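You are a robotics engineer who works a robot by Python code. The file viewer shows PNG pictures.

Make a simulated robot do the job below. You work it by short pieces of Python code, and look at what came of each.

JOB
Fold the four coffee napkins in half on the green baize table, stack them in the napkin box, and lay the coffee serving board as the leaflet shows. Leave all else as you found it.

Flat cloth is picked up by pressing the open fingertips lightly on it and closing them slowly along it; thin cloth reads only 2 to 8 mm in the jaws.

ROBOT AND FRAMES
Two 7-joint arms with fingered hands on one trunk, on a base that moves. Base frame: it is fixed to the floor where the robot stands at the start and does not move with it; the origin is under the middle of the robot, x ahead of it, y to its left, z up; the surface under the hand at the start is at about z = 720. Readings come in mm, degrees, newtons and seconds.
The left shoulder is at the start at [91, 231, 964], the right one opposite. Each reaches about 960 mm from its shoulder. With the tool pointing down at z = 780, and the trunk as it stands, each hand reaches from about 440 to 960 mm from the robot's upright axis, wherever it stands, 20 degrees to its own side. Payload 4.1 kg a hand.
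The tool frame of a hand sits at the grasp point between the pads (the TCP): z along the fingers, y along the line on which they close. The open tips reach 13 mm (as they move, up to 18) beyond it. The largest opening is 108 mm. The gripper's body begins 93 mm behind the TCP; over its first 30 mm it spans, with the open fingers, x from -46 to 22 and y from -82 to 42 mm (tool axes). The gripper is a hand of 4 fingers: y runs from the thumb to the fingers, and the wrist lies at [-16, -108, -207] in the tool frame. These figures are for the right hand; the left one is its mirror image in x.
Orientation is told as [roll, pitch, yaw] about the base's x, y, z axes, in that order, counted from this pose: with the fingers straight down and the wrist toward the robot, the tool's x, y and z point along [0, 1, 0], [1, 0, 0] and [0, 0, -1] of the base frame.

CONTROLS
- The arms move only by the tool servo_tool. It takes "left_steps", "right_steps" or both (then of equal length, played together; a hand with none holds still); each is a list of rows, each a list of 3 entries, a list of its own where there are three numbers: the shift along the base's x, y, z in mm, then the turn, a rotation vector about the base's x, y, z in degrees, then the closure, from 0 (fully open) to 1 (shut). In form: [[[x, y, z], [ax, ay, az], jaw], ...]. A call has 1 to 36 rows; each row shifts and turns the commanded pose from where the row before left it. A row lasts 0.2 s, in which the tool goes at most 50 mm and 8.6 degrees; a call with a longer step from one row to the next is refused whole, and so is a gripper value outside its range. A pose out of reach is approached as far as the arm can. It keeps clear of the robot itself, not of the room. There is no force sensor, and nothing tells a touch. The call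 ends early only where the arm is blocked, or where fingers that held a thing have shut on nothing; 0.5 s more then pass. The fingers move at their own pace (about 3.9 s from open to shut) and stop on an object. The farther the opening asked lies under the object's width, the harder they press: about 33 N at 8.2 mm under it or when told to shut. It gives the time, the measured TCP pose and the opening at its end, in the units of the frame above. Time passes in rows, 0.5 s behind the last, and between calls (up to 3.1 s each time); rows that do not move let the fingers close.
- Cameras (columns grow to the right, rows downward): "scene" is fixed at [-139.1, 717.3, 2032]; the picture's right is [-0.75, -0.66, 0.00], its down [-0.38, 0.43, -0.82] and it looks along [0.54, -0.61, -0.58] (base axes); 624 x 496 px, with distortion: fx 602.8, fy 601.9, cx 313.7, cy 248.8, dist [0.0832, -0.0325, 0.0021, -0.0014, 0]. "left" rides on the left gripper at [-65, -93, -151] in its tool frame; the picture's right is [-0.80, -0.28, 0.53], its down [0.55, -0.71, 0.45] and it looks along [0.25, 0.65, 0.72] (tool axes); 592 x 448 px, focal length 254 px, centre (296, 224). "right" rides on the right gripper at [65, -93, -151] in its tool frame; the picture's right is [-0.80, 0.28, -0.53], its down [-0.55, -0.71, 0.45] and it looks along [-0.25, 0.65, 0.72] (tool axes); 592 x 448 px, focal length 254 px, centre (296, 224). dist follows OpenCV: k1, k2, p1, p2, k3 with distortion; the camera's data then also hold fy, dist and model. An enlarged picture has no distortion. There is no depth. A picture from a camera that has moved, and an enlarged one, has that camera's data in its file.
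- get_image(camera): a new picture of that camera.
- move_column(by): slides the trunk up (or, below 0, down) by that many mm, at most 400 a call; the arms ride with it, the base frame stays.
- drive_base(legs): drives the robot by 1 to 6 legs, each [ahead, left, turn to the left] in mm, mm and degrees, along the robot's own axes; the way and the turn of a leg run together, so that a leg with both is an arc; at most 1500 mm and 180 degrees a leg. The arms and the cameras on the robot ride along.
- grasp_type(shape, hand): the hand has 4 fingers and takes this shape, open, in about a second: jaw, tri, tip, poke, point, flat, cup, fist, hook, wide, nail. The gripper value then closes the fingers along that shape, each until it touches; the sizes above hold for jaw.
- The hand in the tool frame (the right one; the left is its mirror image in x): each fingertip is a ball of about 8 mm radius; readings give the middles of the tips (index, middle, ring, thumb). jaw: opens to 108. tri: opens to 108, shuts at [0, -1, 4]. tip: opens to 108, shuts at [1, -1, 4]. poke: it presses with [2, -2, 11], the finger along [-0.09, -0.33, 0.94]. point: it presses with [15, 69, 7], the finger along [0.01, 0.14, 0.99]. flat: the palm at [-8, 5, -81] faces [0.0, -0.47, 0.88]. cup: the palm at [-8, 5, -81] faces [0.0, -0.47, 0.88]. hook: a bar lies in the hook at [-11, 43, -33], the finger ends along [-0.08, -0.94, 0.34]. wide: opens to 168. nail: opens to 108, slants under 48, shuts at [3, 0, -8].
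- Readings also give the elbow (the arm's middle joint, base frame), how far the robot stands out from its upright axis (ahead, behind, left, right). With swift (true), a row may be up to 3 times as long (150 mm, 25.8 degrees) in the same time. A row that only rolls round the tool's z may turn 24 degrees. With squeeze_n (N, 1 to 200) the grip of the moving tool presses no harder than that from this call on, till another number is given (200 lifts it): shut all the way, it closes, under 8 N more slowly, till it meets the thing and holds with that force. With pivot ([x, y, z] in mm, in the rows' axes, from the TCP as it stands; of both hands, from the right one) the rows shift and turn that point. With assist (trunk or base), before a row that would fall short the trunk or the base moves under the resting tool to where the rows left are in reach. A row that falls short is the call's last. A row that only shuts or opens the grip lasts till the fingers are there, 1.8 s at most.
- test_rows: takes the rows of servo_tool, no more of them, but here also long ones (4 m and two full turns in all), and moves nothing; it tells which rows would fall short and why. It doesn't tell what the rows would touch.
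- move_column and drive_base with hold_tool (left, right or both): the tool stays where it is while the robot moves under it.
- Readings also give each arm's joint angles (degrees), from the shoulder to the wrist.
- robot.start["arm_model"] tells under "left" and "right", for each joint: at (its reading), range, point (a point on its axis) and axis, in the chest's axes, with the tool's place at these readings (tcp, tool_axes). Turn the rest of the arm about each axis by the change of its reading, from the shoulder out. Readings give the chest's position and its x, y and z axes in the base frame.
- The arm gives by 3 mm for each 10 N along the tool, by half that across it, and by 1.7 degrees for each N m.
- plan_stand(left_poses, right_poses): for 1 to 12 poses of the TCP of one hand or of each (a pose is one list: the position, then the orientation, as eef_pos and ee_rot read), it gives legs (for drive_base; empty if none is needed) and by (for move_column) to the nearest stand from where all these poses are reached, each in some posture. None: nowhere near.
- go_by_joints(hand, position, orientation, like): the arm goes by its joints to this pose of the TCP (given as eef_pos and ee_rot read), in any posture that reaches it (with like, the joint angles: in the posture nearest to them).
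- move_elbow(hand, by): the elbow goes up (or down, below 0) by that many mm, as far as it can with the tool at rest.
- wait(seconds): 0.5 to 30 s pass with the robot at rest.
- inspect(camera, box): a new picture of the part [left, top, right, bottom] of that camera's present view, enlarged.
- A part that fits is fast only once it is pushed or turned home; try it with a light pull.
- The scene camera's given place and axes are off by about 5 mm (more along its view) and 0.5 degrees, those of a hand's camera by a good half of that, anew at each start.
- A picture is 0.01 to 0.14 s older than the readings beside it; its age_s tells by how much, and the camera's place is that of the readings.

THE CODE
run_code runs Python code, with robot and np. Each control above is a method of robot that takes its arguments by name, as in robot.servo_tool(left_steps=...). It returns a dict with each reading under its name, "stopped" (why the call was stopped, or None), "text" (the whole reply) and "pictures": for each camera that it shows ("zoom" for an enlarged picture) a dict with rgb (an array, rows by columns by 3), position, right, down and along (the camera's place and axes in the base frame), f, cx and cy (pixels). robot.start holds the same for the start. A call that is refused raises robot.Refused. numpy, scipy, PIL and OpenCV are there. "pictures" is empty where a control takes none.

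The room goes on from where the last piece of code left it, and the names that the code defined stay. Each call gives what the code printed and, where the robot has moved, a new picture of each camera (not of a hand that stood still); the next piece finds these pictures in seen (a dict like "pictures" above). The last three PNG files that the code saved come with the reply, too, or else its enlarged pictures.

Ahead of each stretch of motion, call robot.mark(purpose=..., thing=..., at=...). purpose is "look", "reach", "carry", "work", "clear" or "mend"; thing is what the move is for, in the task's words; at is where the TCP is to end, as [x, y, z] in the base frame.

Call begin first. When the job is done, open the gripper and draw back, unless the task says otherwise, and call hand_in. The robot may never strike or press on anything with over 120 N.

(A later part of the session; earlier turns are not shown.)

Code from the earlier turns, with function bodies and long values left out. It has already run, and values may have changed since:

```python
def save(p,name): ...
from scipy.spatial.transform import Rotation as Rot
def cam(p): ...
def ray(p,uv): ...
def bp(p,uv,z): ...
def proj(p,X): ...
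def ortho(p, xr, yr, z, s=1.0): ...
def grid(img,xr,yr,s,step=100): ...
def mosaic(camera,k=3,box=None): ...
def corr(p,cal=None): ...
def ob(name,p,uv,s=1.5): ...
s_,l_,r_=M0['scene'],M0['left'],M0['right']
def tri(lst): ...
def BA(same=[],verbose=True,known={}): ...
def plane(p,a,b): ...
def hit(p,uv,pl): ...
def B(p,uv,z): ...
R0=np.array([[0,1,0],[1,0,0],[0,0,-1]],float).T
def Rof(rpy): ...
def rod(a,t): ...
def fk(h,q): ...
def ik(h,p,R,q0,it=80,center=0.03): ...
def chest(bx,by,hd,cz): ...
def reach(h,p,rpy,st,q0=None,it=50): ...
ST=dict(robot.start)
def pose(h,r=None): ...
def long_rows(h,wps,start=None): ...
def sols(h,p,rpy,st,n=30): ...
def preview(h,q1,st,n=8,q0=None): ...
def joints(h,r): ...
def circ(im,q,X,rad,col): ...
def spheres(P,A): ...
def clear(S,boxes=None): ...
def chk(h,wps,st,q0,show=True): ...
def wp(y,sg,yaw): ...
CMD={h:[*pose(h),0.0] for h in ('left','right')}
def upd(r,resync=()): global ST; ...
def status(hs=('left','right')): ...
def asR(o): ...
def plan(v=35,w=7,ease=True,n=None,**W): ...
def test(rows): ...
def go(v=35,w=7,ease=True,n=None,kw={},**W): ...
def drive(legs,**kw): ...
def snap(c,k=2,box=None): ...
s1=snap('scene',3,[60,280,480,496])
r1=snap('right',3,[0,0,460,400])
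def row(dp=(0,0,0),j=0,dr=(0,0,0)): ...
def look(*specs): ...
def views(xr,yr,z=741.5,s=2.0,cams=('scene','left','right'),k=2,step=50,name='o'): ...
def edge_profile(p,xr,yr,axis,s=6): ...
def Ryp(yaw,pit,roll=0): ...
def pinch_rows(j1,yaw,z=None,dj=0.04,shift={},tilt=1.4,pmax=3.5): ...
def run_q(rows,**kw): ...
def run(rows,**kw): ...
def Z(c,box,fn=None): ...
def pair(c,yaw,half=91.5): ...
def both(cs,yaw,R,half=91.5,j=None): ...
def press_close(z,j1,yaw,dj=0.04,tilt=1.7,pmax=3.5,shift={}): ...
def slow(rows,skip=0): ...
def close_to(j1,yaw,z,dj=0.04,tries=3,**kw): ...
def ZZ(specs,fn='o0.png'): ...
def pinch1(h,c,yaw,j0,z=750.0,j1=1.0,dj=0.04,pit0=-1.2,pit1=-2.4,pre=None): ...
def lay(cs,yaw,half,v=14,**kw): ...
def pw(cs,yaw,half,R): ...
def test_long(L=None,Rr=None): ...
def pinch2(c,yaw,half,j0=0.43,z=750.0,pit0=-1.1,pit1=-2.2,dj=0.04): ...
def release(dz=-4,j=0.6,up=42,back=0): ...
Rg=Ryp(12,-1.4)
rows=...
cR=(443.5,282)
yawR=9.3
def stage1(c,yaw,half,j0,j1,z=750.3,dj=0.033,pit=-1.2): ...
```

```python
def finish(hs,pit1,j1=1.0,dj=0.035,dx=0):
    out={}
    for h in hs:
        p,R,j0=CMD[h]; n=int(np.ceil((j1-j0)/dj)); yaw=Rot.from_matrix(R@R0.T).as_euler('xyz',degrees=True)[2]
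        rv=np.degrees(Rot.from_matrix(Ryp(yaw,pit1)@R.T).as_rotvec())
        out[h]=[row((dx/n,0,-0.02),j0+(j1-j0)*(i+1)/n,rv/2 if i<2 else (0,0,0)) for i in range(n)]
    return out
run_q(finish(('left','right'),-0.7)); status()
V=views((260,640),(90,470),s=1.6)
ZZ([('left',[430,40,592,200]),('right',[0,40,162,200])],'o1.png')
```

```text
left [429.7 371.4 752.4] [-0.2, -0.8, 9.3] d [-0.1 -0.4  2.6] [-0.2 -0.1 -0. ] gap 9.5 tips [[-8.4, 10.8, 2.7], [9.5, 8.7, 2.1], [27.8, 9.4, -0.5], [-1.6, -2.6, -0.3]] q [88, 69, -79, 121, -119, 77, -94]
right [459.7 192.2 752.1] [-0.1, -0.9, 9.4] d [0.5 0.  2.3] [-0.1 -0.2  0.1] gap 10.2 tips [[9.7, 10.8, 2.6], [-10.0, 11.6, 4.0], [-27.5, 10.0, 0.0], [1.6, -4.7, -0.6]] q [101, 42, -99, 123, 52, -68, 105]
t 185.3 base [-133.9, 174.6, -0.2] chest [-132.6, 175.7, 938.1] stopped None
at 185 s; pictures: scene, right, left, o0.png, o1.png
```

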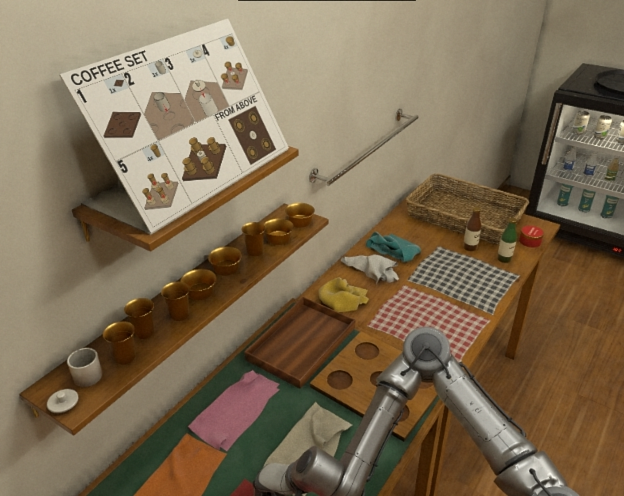

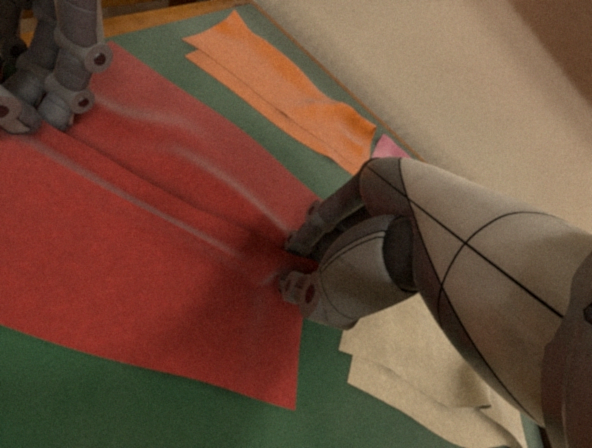

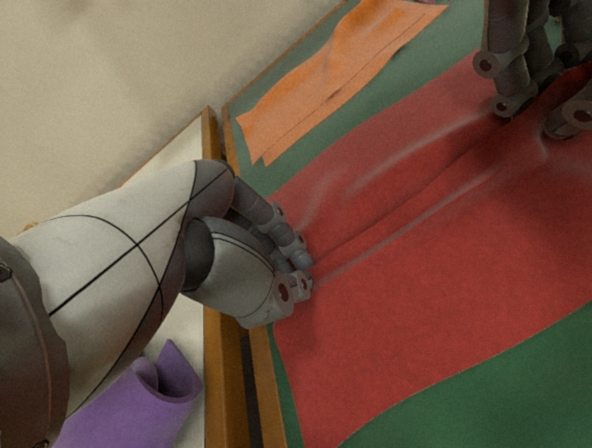

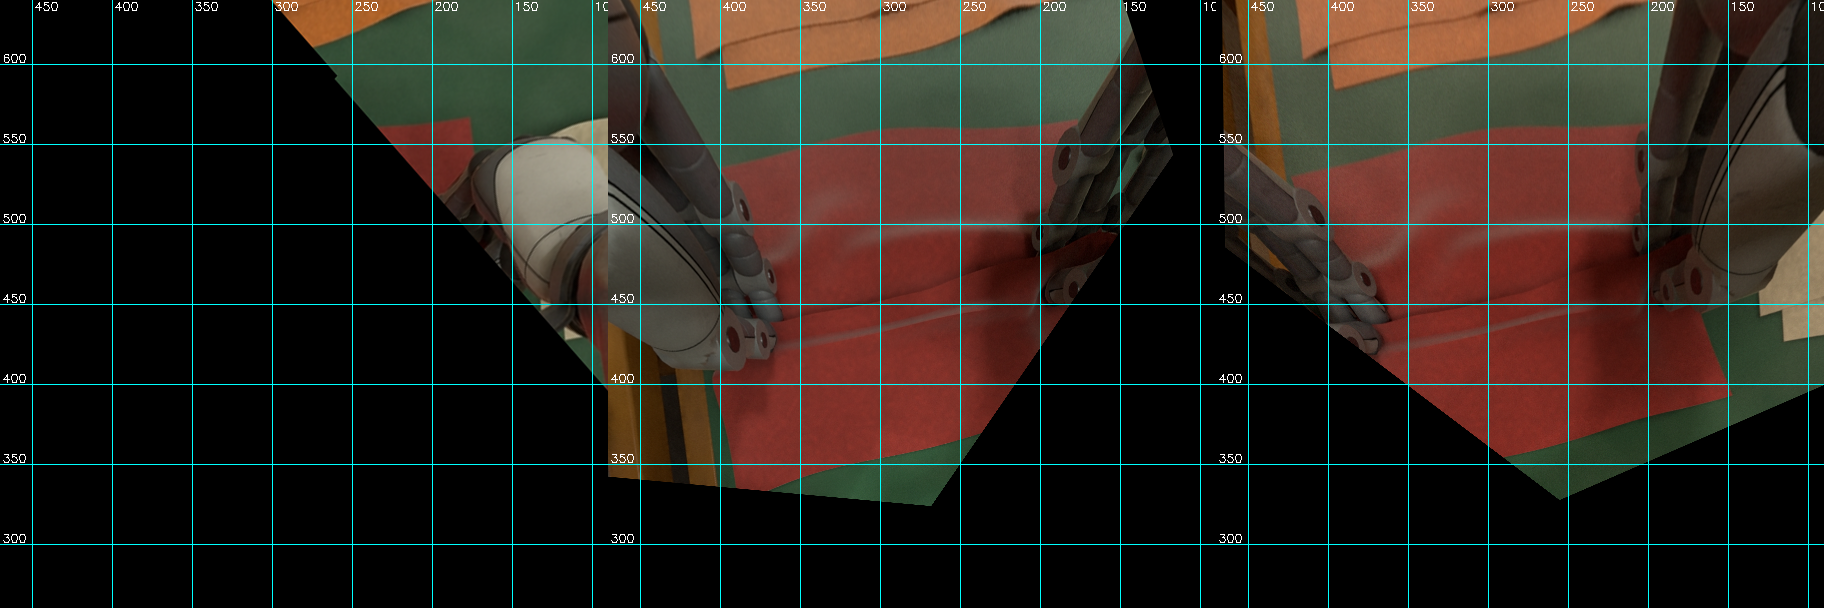

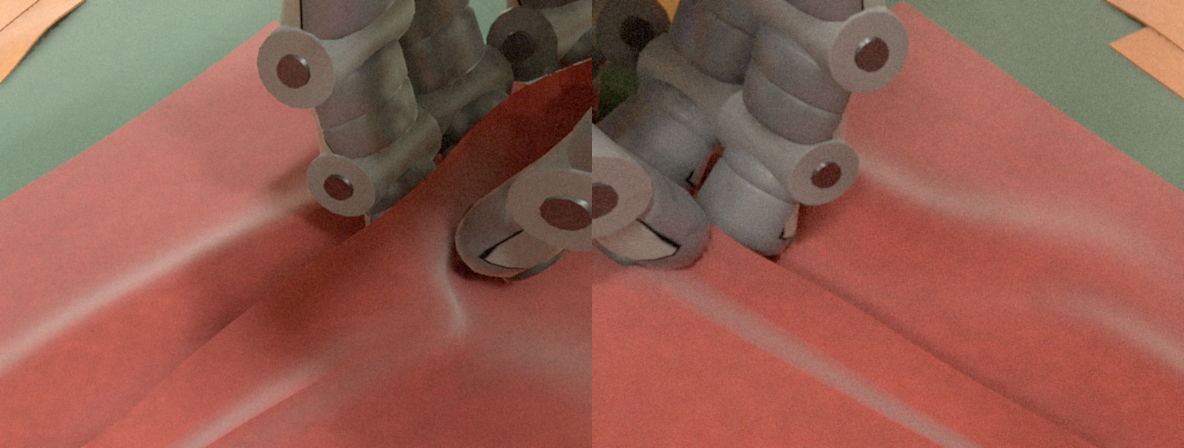

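```python
run_q({'left':[row((0,0,0.2),1.0)]*4},squeeze_n=30); status(('left',))
ZZ([('left',[250,210,370,330]),('right',[0,40,162,200])],'o1.png')
```

```text
left [430.3 372.  753.8] [-0.3, -1.0, 9.3] d [0.5 0.2 3.2] [-0.2 -0.3 -0. ] gap 3.7 tips [[-9.0, 13.5, 5.5], [9.8, 6.1, 2.9], [28.5, 5.9, 0.3], [-3.9, 5.2, -1.7]] q [88, 69, -79, 121, -119, 77, -94]
t 186.7 base [-133.9, 174.6, -0.2] chest [-132.8, 175.8, 938.1] stopped None
at 187 s; pictures: scene, left, o1.png
```

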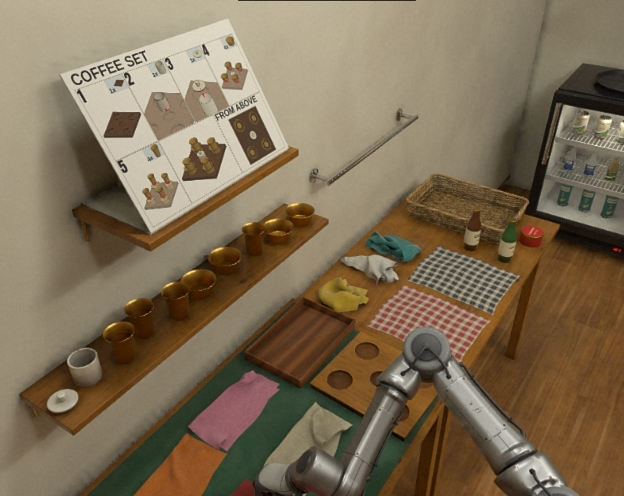

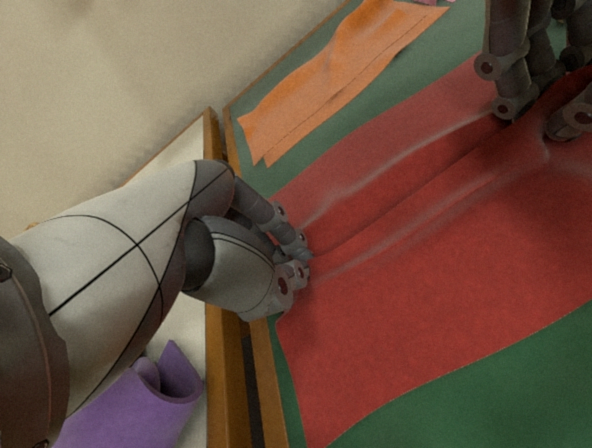

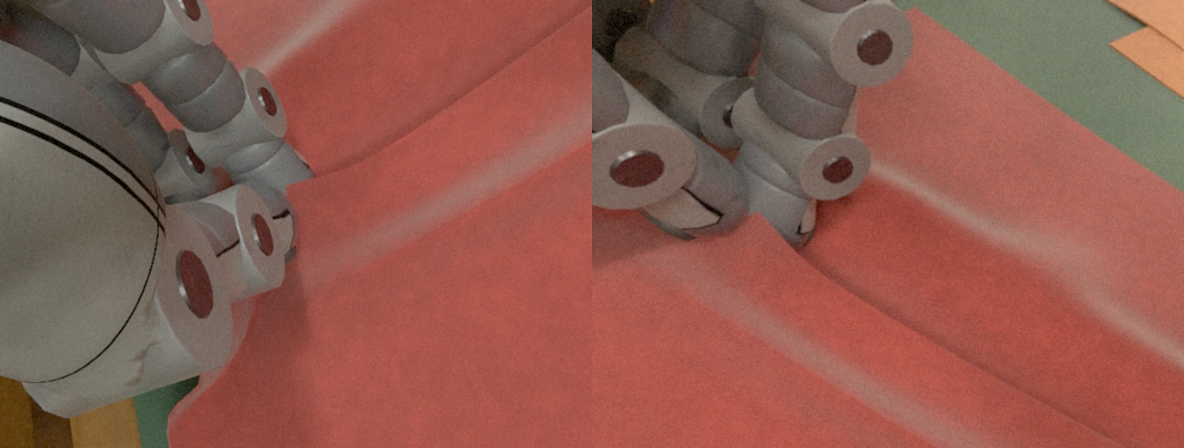

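```python
ok=run_q(plan(v=14,**both([(440,282,790,9),(412,278,878)],9.3,Ryp(9.3,-2.5),90.5))); status()
a=Z('left',[230,0,592,448],'o1.png'); b=Z('right',[0,0,362,448],'o2.png')
```

```text
left [397.6 366.8 878.3] [-0.2, -2.2, 9.3] d [ 0.2 -0.5  0.3] [-0.2  0.3 -0. ] gap 2.0 tips [[-12.4, 13.5, 4.9], [9.6, 6.4, 3.0], [27.2, 4.7, 0.0], [-4.3, 5.3, -2.2]] q [99, 74, -72, 122, -104, 85, -99]
right [426.5 188.4 878.1] [0.1, -2.1, 9.3] d [-0.1 -0.3  0.1] [0.  0.4 0. ] gap 8.2 tips [[8.5, 11.2, 3.7], [-9.4, 9.9, 2.6], [-28.0, 6.5, 0.4], [2.3, -3.3, 1.5]] q [114, 49, -92, 128, 69, -72, 101]
t 189.8 base [-133.9, 174.6, -0.2] chest [-132.0, 175.7, 937.1] stopped None
at 190 s; pictures: scene, right, left, o1.png, o2.png
```

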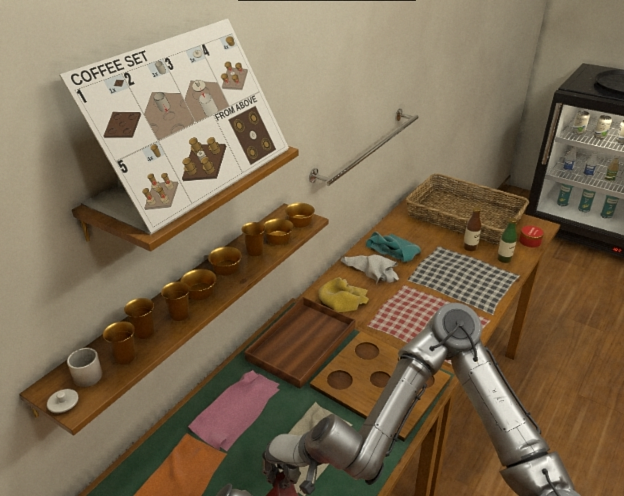

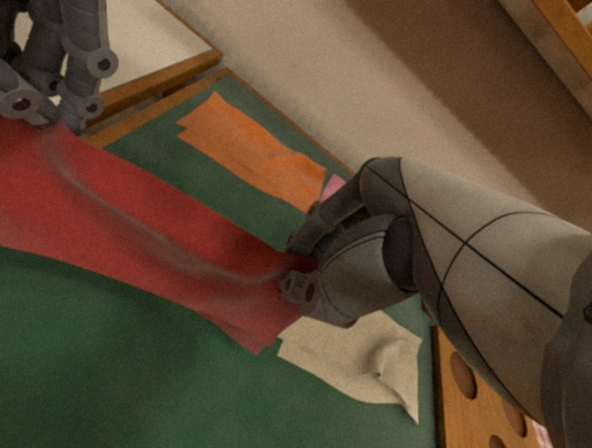

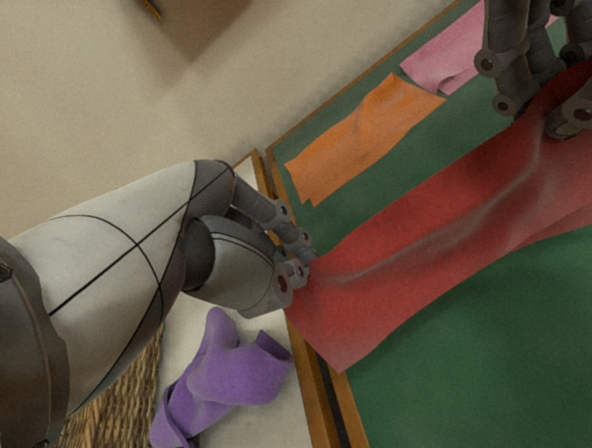

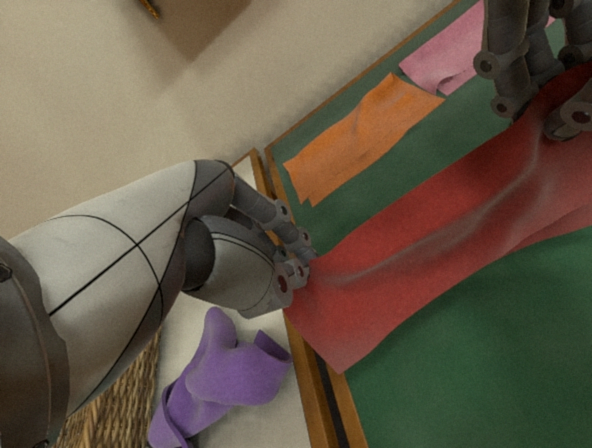

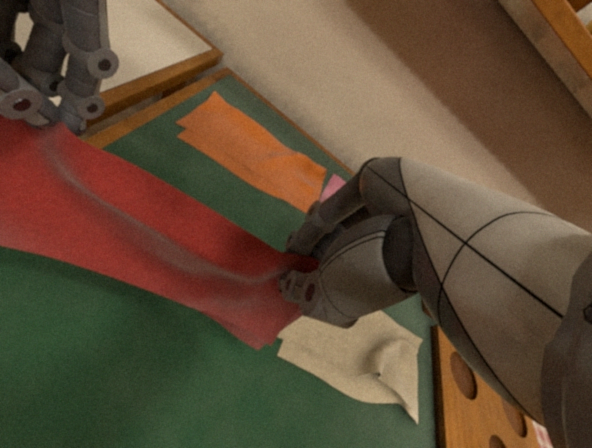

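```python
rows=lay([(437,281,846),(469,284,812),(503,287,780),(528,289,761)],9.0,90.5)
if test(rows): run_q(rows)
status()
robot.mark(purpose='clear',thing='red coffee napkin',at=[542,200,785])
release(dz=-3,j=0.55,up=26); status()
V=views((360,700),(110,470),s=1.7)
```

```text
14 rows: every row is in reach
left [514.1 378.2 761.4] [0.1, -2.5, 9.3] d [ 0.3 -0.2  0.4] [0.1 0.  0. ] gap 2.0 tips [[-12.4, 13.5, 4.9], [9.6, 6.4, 3.0], [27.2, 4.7, 0.0], [-4.3, 5.3, -2.2]] q [88, 65, -79, 106, -118, 72, -105]
right [542.2 199.3 761.1] [-0.2, -2.5, 9.4] d [ 0.  -0.3  0.1] [-0.2 -0.   0.1] gap 5.4 tips [[8.9, 10.9, 3.6], [-10.0, 10.1, 4.4], [-26.9, 6.1, 0.2], [2.3, -3.3, 1.5]] q [101, 39, -99, 108, 55, -62, 96]
t 194.3 base [-133.9, 174.6, -0.2] chest [-131.3, 175.8, 937.1] stopped None
left [513.3 378.  787.6] [0.0, -2.5, 9.3] d [-0.5 -0.4  0.6] [-0.  0. -0.] gap 46.9 tips [[-8.8, 31.0, 5.1], [9.8, 31.7, 3.1], [29.0, 31.8, -0.1], [2.6, -32.1, 3.5]] q [90, 66, -78, 105, -116, 73, -106]
right [542.4 199.5 787.2] [-0.1, -2.6, 9.4] d [ 0.2 -0.1  0.2] [-0.1 -0.1  0.1] gap 48.3 tips [[9.2, 32.1, 3.3], [-9.5, 31.5, 4.5], [-27.9, 31.6, -0.9], [-3.0, -31.9, 3.0]] q [103, 40, -98, 108, 59, -62, 94]
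t 198.9 base [-133.9, 174.6, -0.2] chest [-131.4, 175.9, 937.8] stopped None
at 199 s; pictures: scene, right, left, o0.png
```

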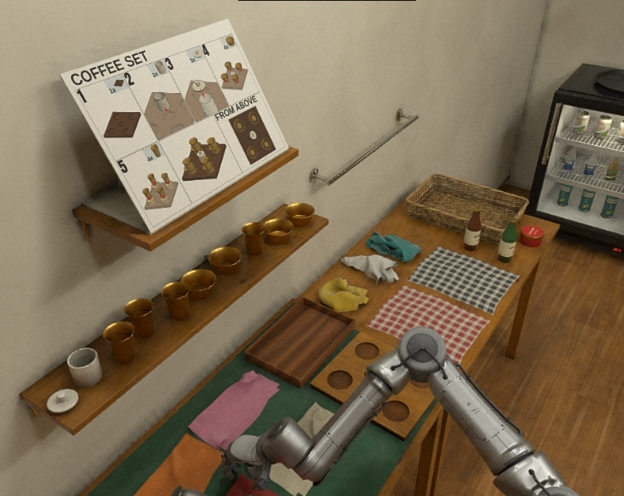

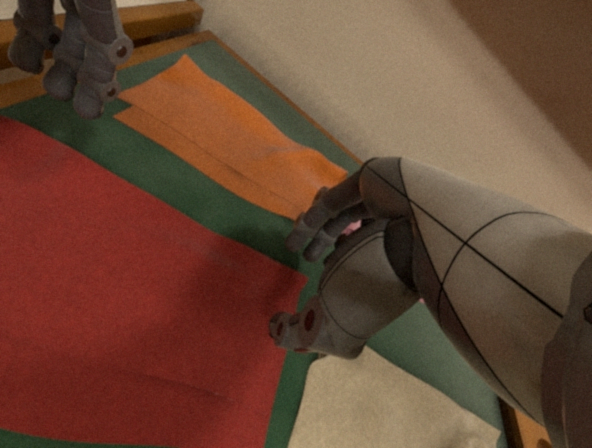

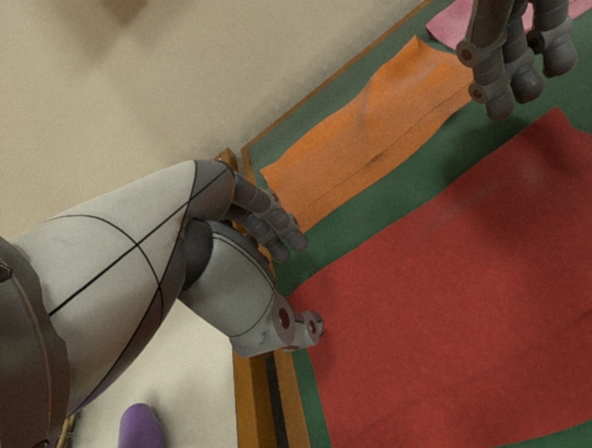

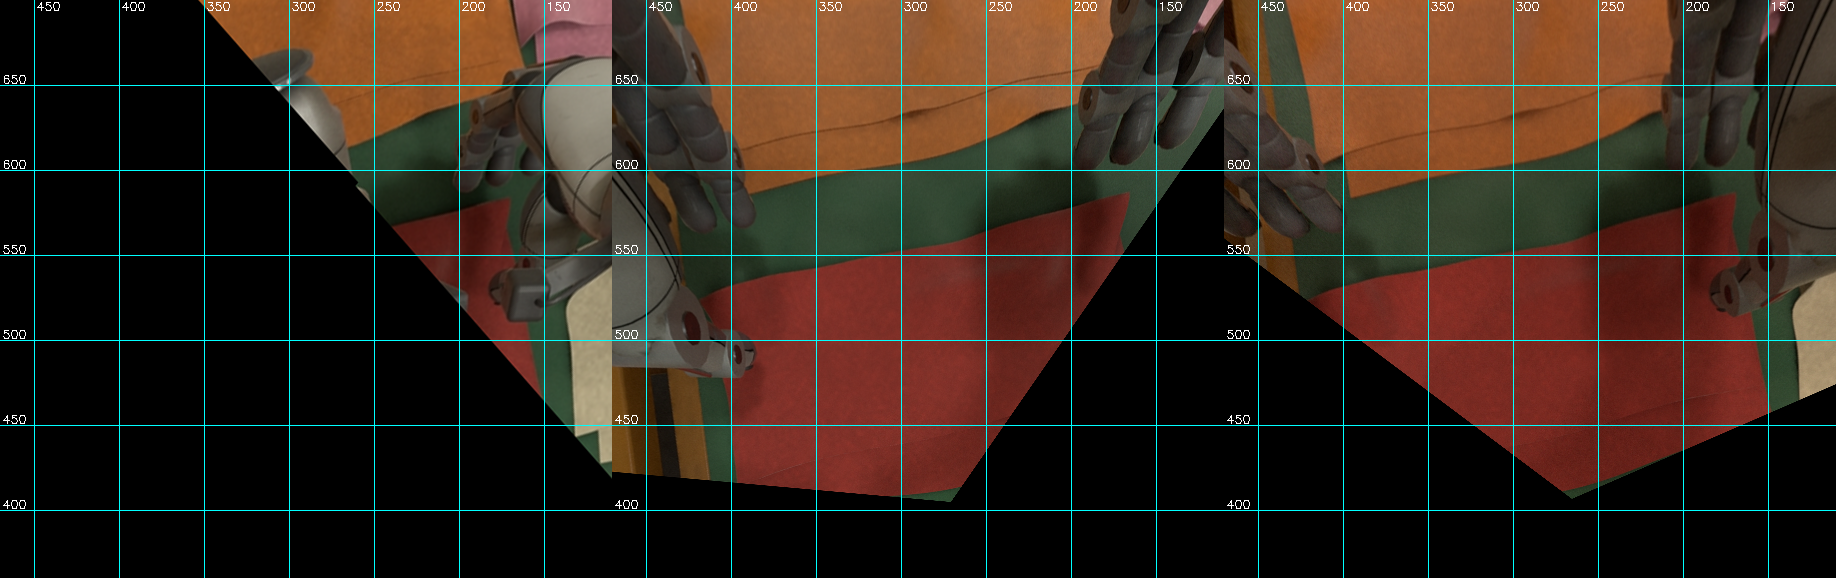

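```python
def crease_rows(h,c,yaw,d=26,j0=0.685,z=749.8,pit=1.0,back=22,pre=None,dj=0.035):
    f=np.array([np.cos(np.radians(yaw)),np.sin(np.radians(yaw)),0]); sp=108*(1-j0)+16
    p=np.array([c[0],c[1],0.])+f*(sp/2-d); Rg=Ryp(yaw,pit)
    rows=plan(ease=False,**{h:(pre or [])+[((p[0],p[1],772),Rg,j0,14),((p[0],p[1],z+1),Rg,j0,6)]})[h]
    n=int(np.ceil((1-j0)/dj))
    return rows,[row((0,0,-1),j0)]+[row(-f*back/n,j0+(1-j0)*(i+1)/n) for i in range(n)]+[row((0,0,0),1.0)]
def crease2(cl,cr,yaw,**kw):
    out={};parts={h:crease_rows(h,c,yaw if not isinstance(yaw,dict) else yaw[h],**kw) for h,c in (('left',cl),('right',cr))}
    N=max(len(p[0]) for p in parts.values())
    for h,(a,b) in parts.items(): out[h]=[row((0,0,0),CMD[h][2])]*(N-len(a))+a+b
    return out
robot.mark(purpose='reach',thing='red coffee napkin',at=[550,196,750])
run_q(crease2((531,381),(572,201),12.5),squeeze_n=16); status()
V=views((360,700),(110,470),s=1.7)
ZZ([('left',[430,40,592,200]),('right',[0,40,162,200])],'o1.png')
```

```text
left [509.5 375.7 753. ] [-0.1, 0.6, 12.6] d [ 0.9 -0.3  3.2] [-0.  -0.4  0.1] gap 6.8 tips [[-8.5, 11.1, 3.8], [9.4, 9.0, 3.4], [28.4, 6.6, 0.2], [-1.9, -2.4, 0.0]] q [88, 64, -80, 104, -116, 74, -103]
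right [550.  196.6 752.2] [0.1, 0.7, 12.6] d [0.4 0.6 2.4] [ 0.2 -0.3  0.1] gap 9.5 tips [[8.2, 10.0, 4.4], [-10.0, 12.4, 2.6], [-27.3, 6.8, 1.0], [1.9, -3.6, 0.9]] q [100, 39, -99, 105, 60, -58, 88]
t 203.1 base [-133.9, 174.6, -0.2] chest [-132.1, 175.8, 937.3] stopped None
at 203 s; pictures: scene, right, left, o0.png, o1.png
```

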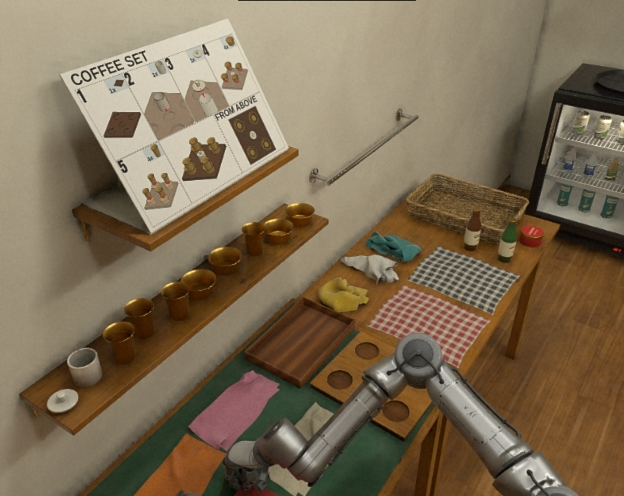

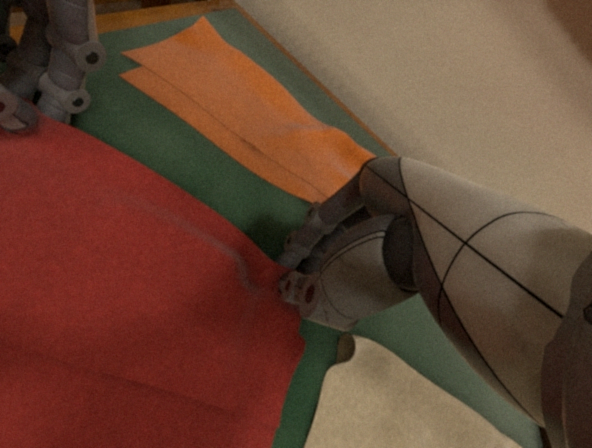

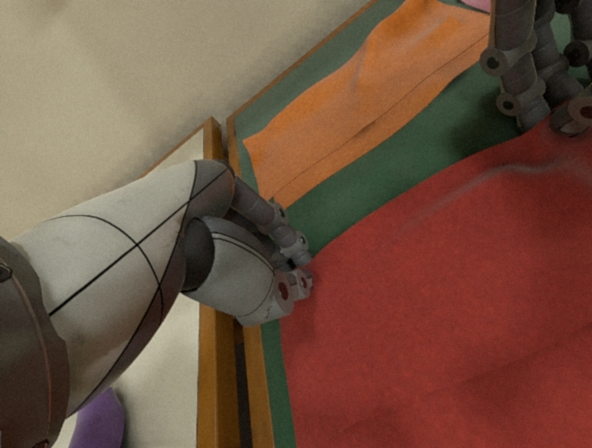

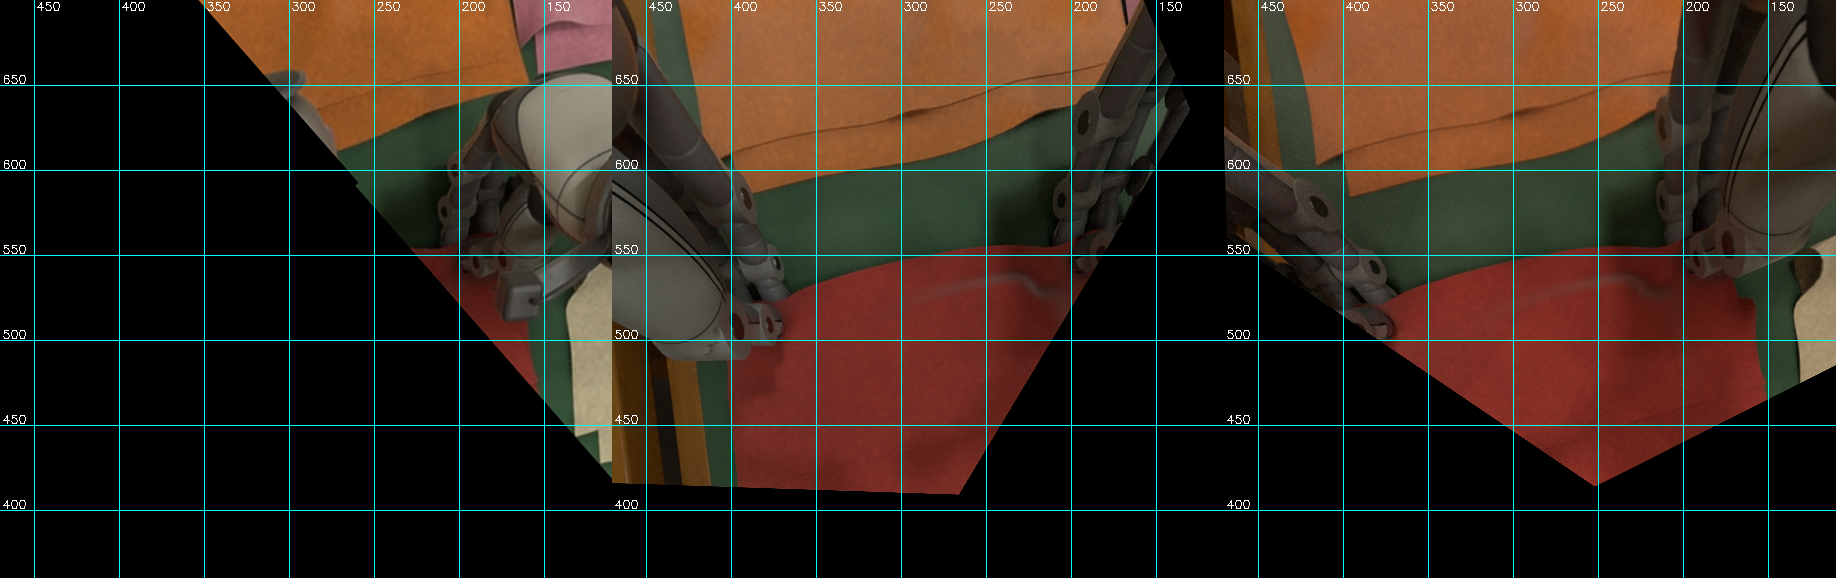

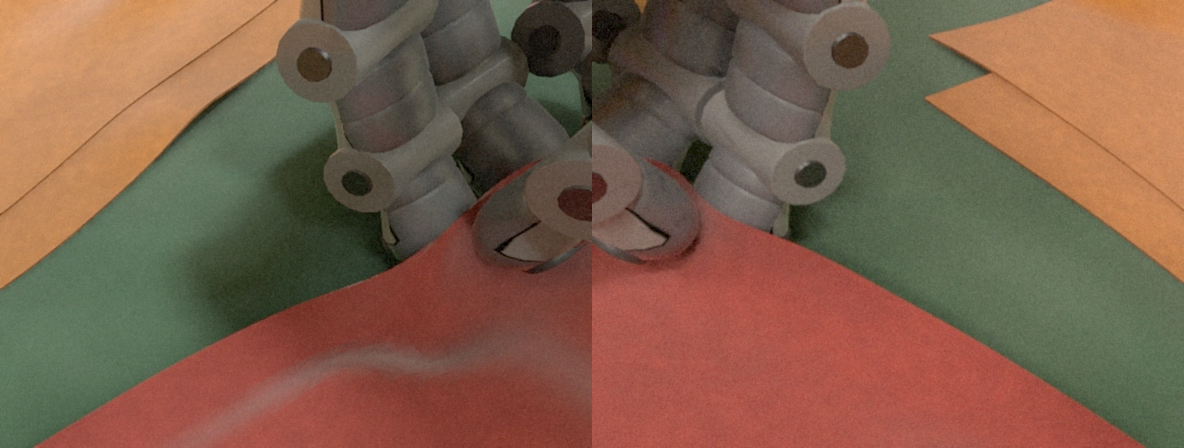

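```python
print('rim',tri([(l_,(969,582)),(r_,(376,43)),(s1,(555,214))]).round(0), tri([(r_,(120,160)),(r1,(348,110)),(l_,(1236,897))]).round(0))
for z in (772,776): print(z,B(s1,[(566,214),(727,60),(875,120),(720,293)],z).round(0).tolist())
stC=(-30,-100,0,937)
for pit in (-2,-8):
    L,Rr=pw([(700,-262,900),(722,-259,860),(750,-255,820),(785,-250,785),(811,-247,766),(785,50,752),(740,45,900),(560,20,752),(560,20,900)],7.3,92,None)
    for h,W,q0 in (('left',L,ST['left_joint angles']),('right',Rr,ST['right_joint angles'])):
        print(pit,h,chk(h,[(w[0],[0,pit,7.3]) for w in W],stC,q0))
robot.mark(purpose='carry',thing='red coffee napkin',at=[823,-338,766])
ok=run_q(plan(v=18,**both([(528,286,790,9),(520,280,860),(545,250,902)],9,Ryp(9,-3),91.5))); status()
a=Z('left',[230,0,592,448],'o1.png'); b=Z('right',[0,0,362,448],'o2.png')
```

```text
rim [849. -90. 775.] [ 654. -115.  774.]
772 [[844.0, -100.0, 772.0], [882.0, -375.0, 772.0], [702.0, -405.0, 772.0], [662.0, -123.0, 772.0]]
776 [[841.0, -97.0, 776.0], [879.0, -371.0, 776.0], [699.0, -401.0, 776.0], [659.0, -120.0, 776.0]]
-2 left [(38, 109), (43, 81), (45, 55), (41, 42), (31, 45), (40, 55), (38, 40), (25, 129), (31, 207)]
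-2 right [(43, 121), (46, 110), (52, 105), (61, 93), (62, 88), (42, 92), (42, 42), (23, 129), (25, 222)]
-8 left [(39, 130), (45, 104), (46, 79), (42, 62), (39, 59), (49, 66), (45, 57), (20, 120), (26, 229)]
-8 right [(38, 139), (41, 129), (47, 127), (56, 117), (64, 111), (45, 112), (42, 60), (20, 111), (21, 239)]
left [531.  340.2 902.4] [-0.1, -2.8, 9.1] d [ 0.3 -0.2  0.4] [-0.1  0.2  0.1] gap 5.8 tips [[-8.5, 11.1, 3.8], [9.7, 7.8, 3.2], [27.4, 5.2, 0.6], [-1.9, -2.4, 0.0]] q [100, 62, -74, 96, -107, 81, -114]
right [559.6 159.7 902.3] [0.0, -2.8, 9.2] d [0.3 0.1 0.3] [-0.   0.2  0.2] gap 6.1 tips [[9.7, 9.3, 4.3], [-9.9, 12.4, 4.7], [-27.6, 4.8, -0.2], [1.5, -4.2, 1.2]] q [111, 47, -93, 106, 73, -64, 80]
t 206.6 base [-133.9, 174.6, -0.2] chest [-131.3, 175.6, 937.3] stopped None
at 207 s; pictures: scene, right, left, o1.png, o2.png
```

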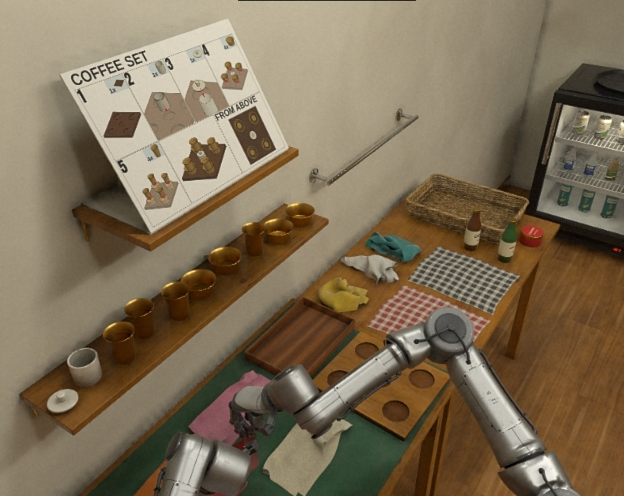

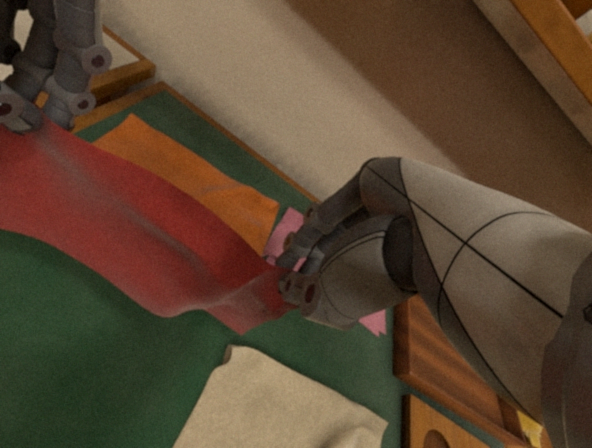

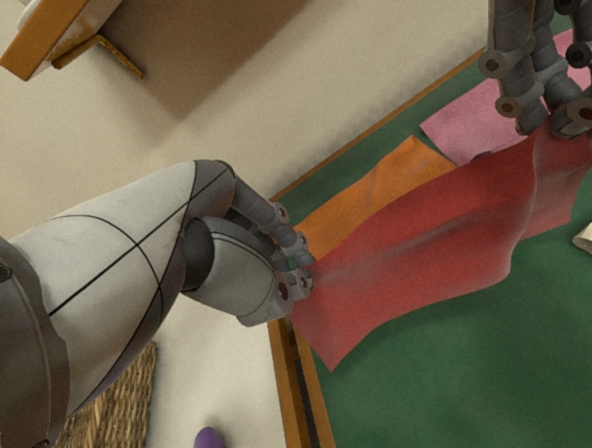

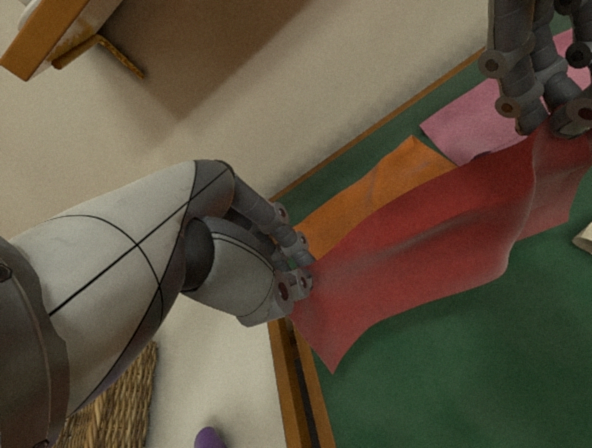

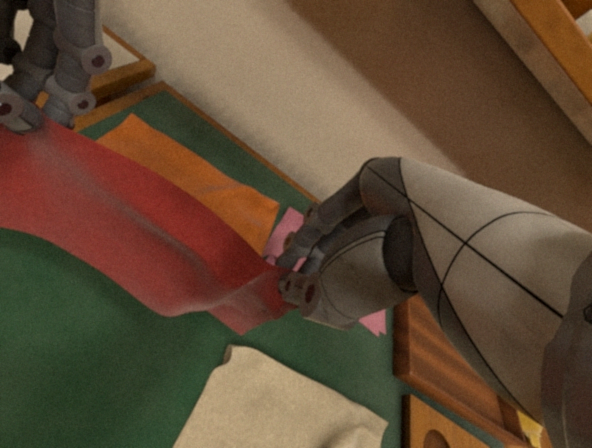

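```python
r=drive([[104,-275,0]]); status()
Rb=Ryp(7.4,-6)
rows=plan(v=30,**both([(655,-180,902),(668,-264,896)],7.4,Rb,91.5))
if test(rows): run_q(rows)
status()
V=views((600,920),(-450,-50),z=775,s=1.5)
```

```text
left [635.7  65.8 902.1] [-0.1, -2.9, 9.1] d [0. 0. 0.] [0. 0. 0.] gap 2.7 tips [[-10.0, 10.7, 5.1], [9.4, 9.6, 4.4], [27.4, 5.2, 0.6], [-2.2, -1.2, -0.6]] q [100, 62, -74, 96, -107, 81, -114]
right [ 664.1 -114.9  902.1] [0.0, -2.8, 9.1] d [0. 0. 0.] [0. 0. 0.] gap 6.5 tips [[9.7, 9.3, 4.3], [-9.9, 12.4, 4.7], [-27.6, 4.8, -0.2], [1.5, -4.2, 1.2]] q [111, 47, -93, 106, 73, -64, 80]
t 213.0 base [-33.3, -95.8, -0.1] chest [-26.7, -98.3, 937.3] stopped None
10 rows: every row is in reach
left [ 655.9 -173.   896.5] [0.2, -6.1, 7.2] d [-0.3  0.3  0.5] [ 0.2 -0.1 -0.2] gap 3.1 tips [[-10.0, 10.7, 5.1], [9.7, 7.7, 3.3], [26.2, 3.5, -0.1], [-2.2, -1.2, -0.6]] q [107, 30, -75, 76, -113, 85, -104]
right [ 679.4 -355.4  896.1] [-0.1, -5.9, 7.4] d [-0.4 -0.7  0.1] [-0.1  0.1 -0. ] gap 6.5 tips [[9.7, 9.3, 4.3], [-9.9, 12.4, 4.7], [-27.6, 4.8, -0.2], [1.5, -4.2, 1.2]] q [104, 75, -96, 112, 71, -53, 62]
t 216.4 base [-33.3, -95.7, -0.1] chest [-26.7, -100.1, 937.8] stopped None
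at 217 s; pictures: scene, right, left, o0.png
```

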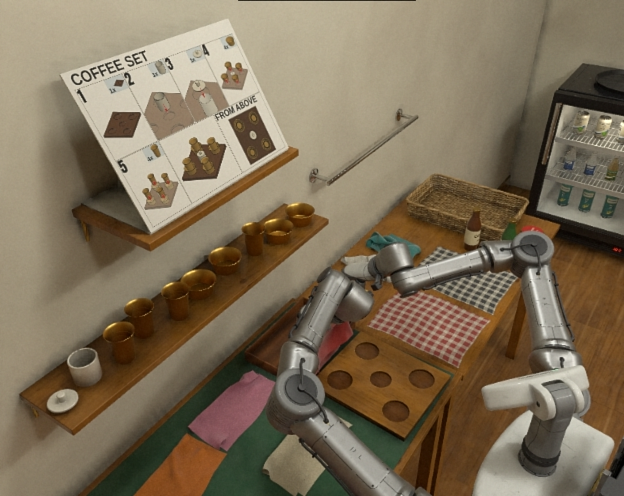

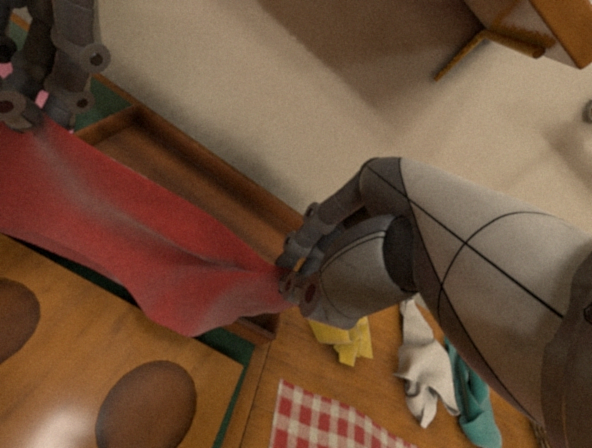

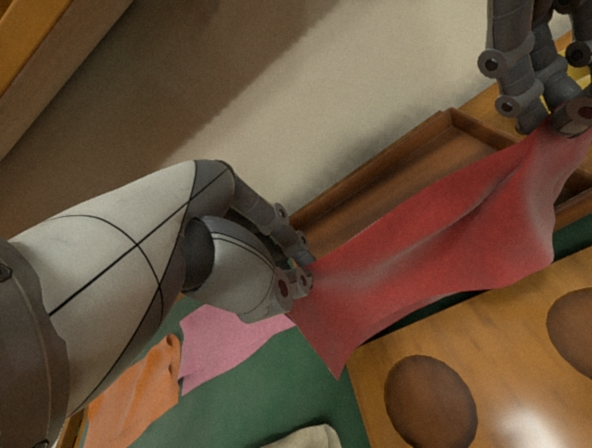

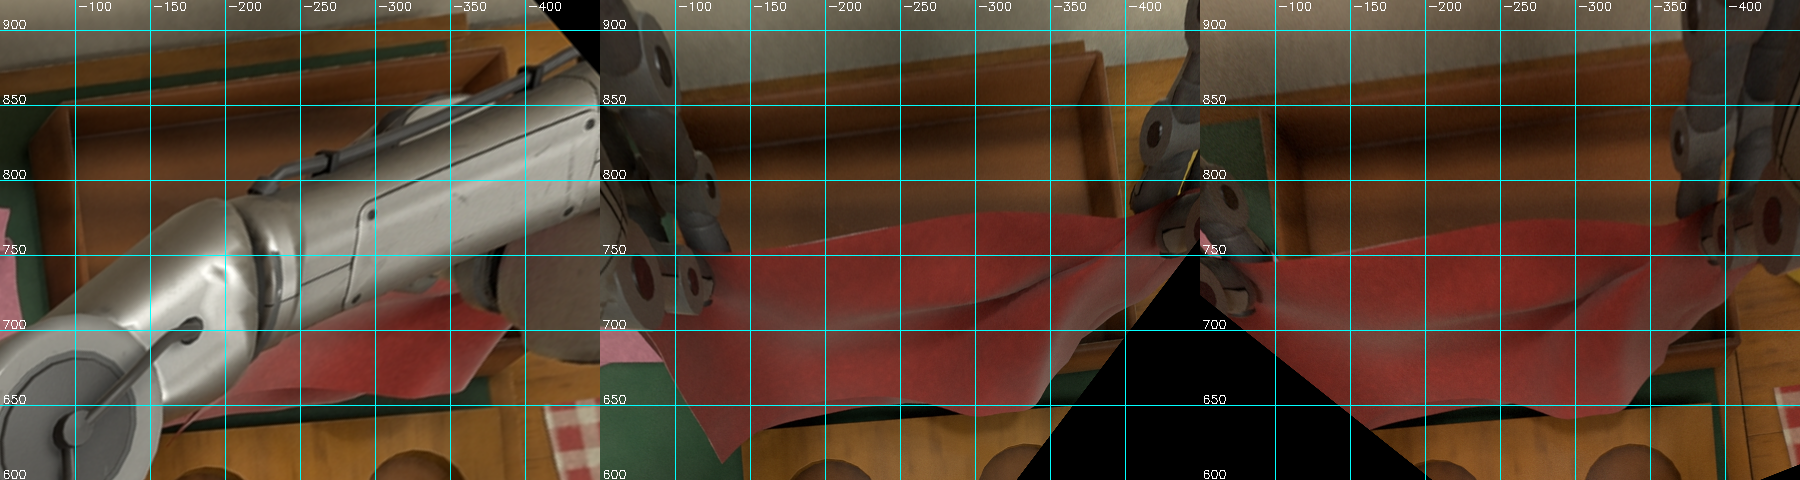

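```python
def lay_box(zf,half=91.5,xf=811,dy=0):
    cs=[(705,-259+dy,870),(748,-253+dy,830+(zf-767)*0.6),(787,-248+dy,792+(zf-767)),(xf,-245+dy,zf)]
    return lay(cs,7.4,half,v=14)
rows=lay_box(767)
if test(rows): run_q(rows)
status()
V=views((620,920),(-450,-50),z=748,s=1.5)
a=Z('left',[230,0,592,448],'o1.png'); b=Z('right',[0,0,362,448],'o2.png')
```

```text
16 rows: every row is in reach
left [ 799.  -154.7  767.3] [0.2, -6.0, 7.2] d [-0.2 -0.4  0.3] [ 0.2  0.  -0.2] gap 2.7 tips [[-10.0, 10.7, 5.1], [9.7, 7.7, 3.3], [26.2, 3.5, -0.1], [-2.2, -1.2, -0.6]] q [96, 18, -78, 43, -118, 65, -121]
right [ 822.4 -335.5  766.6] [0.2, -6.0, 7.4] d [-0.4  0.2 -0.4] [0.2 0.  0. ] gap 6.1 tips [[9.7, 9.3, 4.3], [-9.9, 12.4, 4.7], [-27.6, 4.8, -0.2], [1.5, -4.2, 1.2]] q [92, 53, -98, 80, 70, -39, 56]
t 220.5 base [-33.3, -95.7, -0.1] chest [-25.8, -100.0, 937.9] stopped None
at 221 s; pictures: scene, right, left, o0.png, o1.png, o2.png
```

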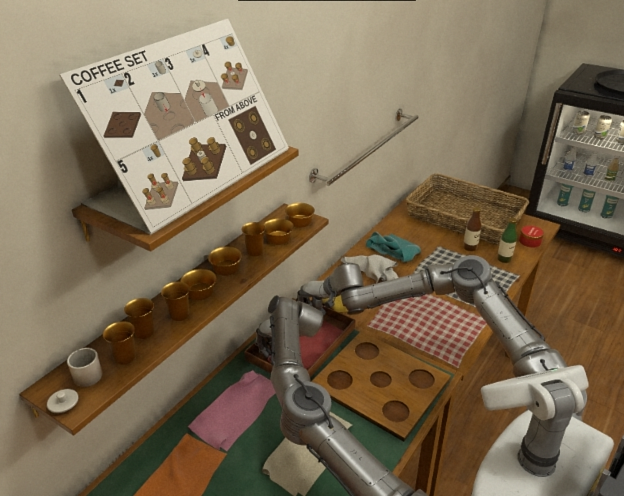

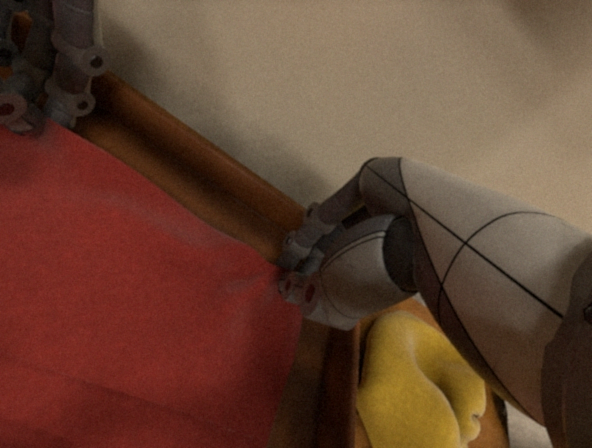

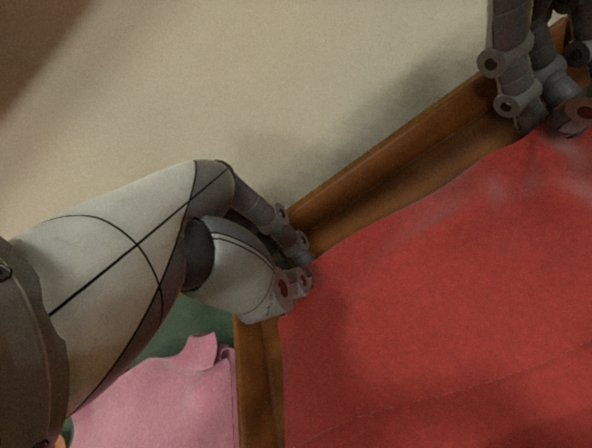

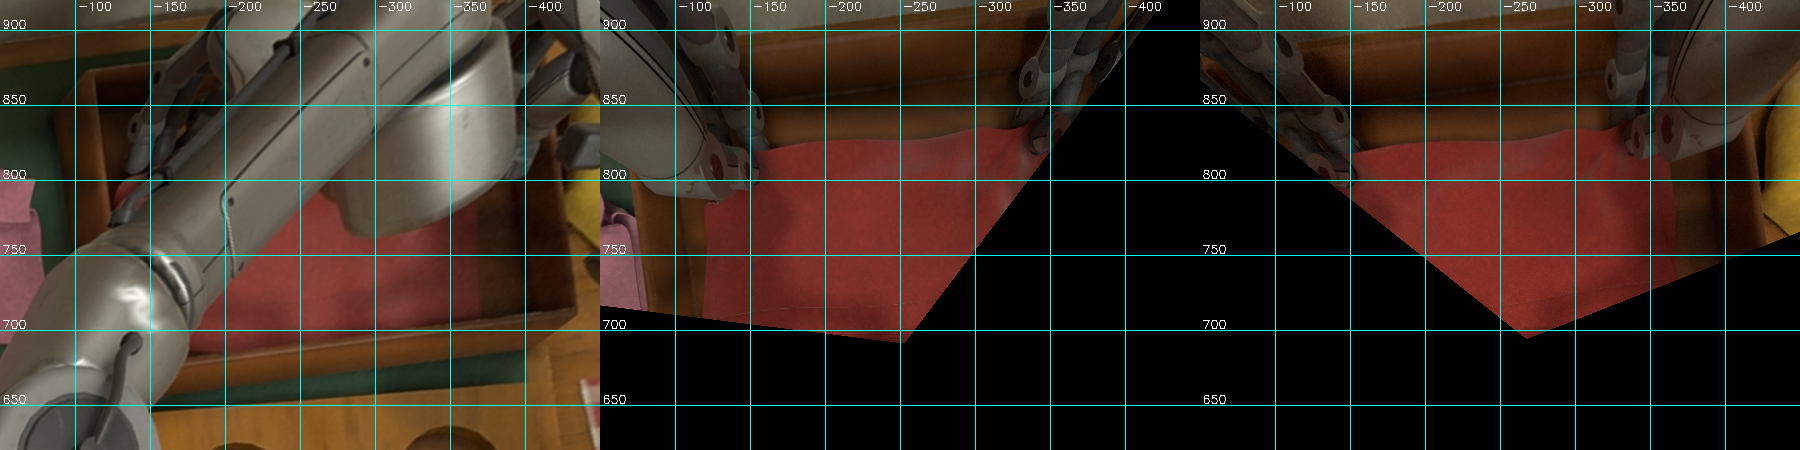

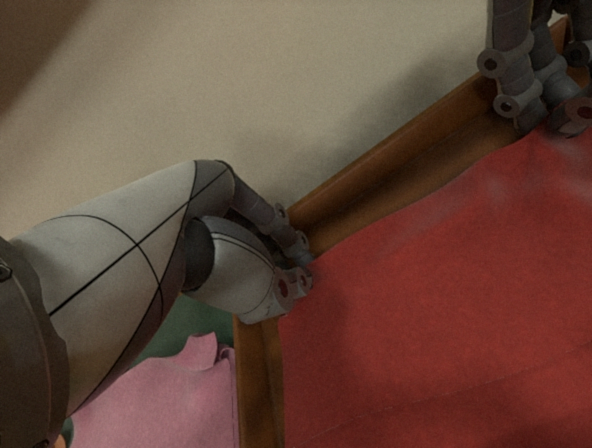

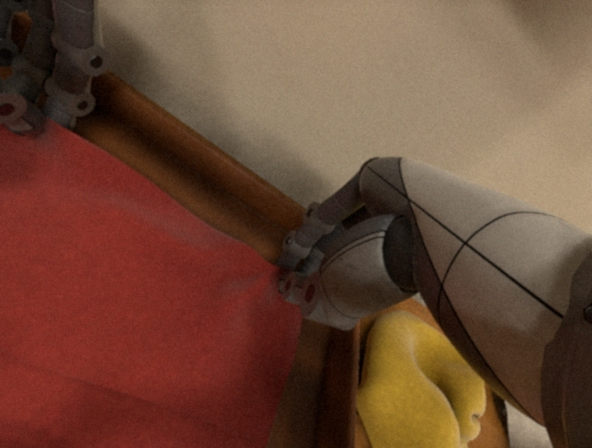

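```python
def release2(shift,j=0.72,dz=-3,out=(-30,0,45)):
    W={}
    for h in ('left','right'):
        p=CMD[h][0]+np.array(shift,float)
        W[h]=[(p+[0,0,dz],None,1.0,6),(p+[0,0,dz],None,j),(p+[0,0,16],None,j,10),(p+np.array(out,float),None,j,16)]
    return run_q(plan(ease=False,**W))
robot.mark(purpose='clear',thing='red coffee napkin',at=[770,-345,820])
release2((8,-8,0),out=(-70,0,55)); status()
V=views((620,920),(-450,-50),z=748,s=1.5)
a=Z('left',[230,0,592,448],'o1.png'); b=Z('right',[0,0,362,448],'o2.png')
```

```text
left [ 736.4 -162.   822.2] [0.1, -6.3, 7.2] d [-0.8  0.3  0.2] [ 0.1 -0.3 -0.2] gap 28.6 tips [[-9.0, 23.5, 4.0], [9.7, 22.7, 3.9], [27.6, 22.2, 0.0], [1.3, -23.2, 2.7]] q [101, 25, -79, 61, -117, 74, -110]
right [ 760.  -343.2  821.8] [0.2, -6.2, 7.3] d [-0.8  0.5 -0.2] [ 0.2 -0.2 -0.1] gap 29.6 tips [[8.1, 23.4, 4.2], [-10.1, 22.9, 4.1], [-27.2, 23.0, -0.3], [-1.8, -23.6, 2.7]] q [96, 63, -97, 96, 67, -45, 62]
t 225.2 base [-33.3, -95.7, -0.1] chest [-26.5, -100.0, 938.3] stopped None
at 225 s; pictures: scene, right, left, o0.png, o1.png, o2.png
```

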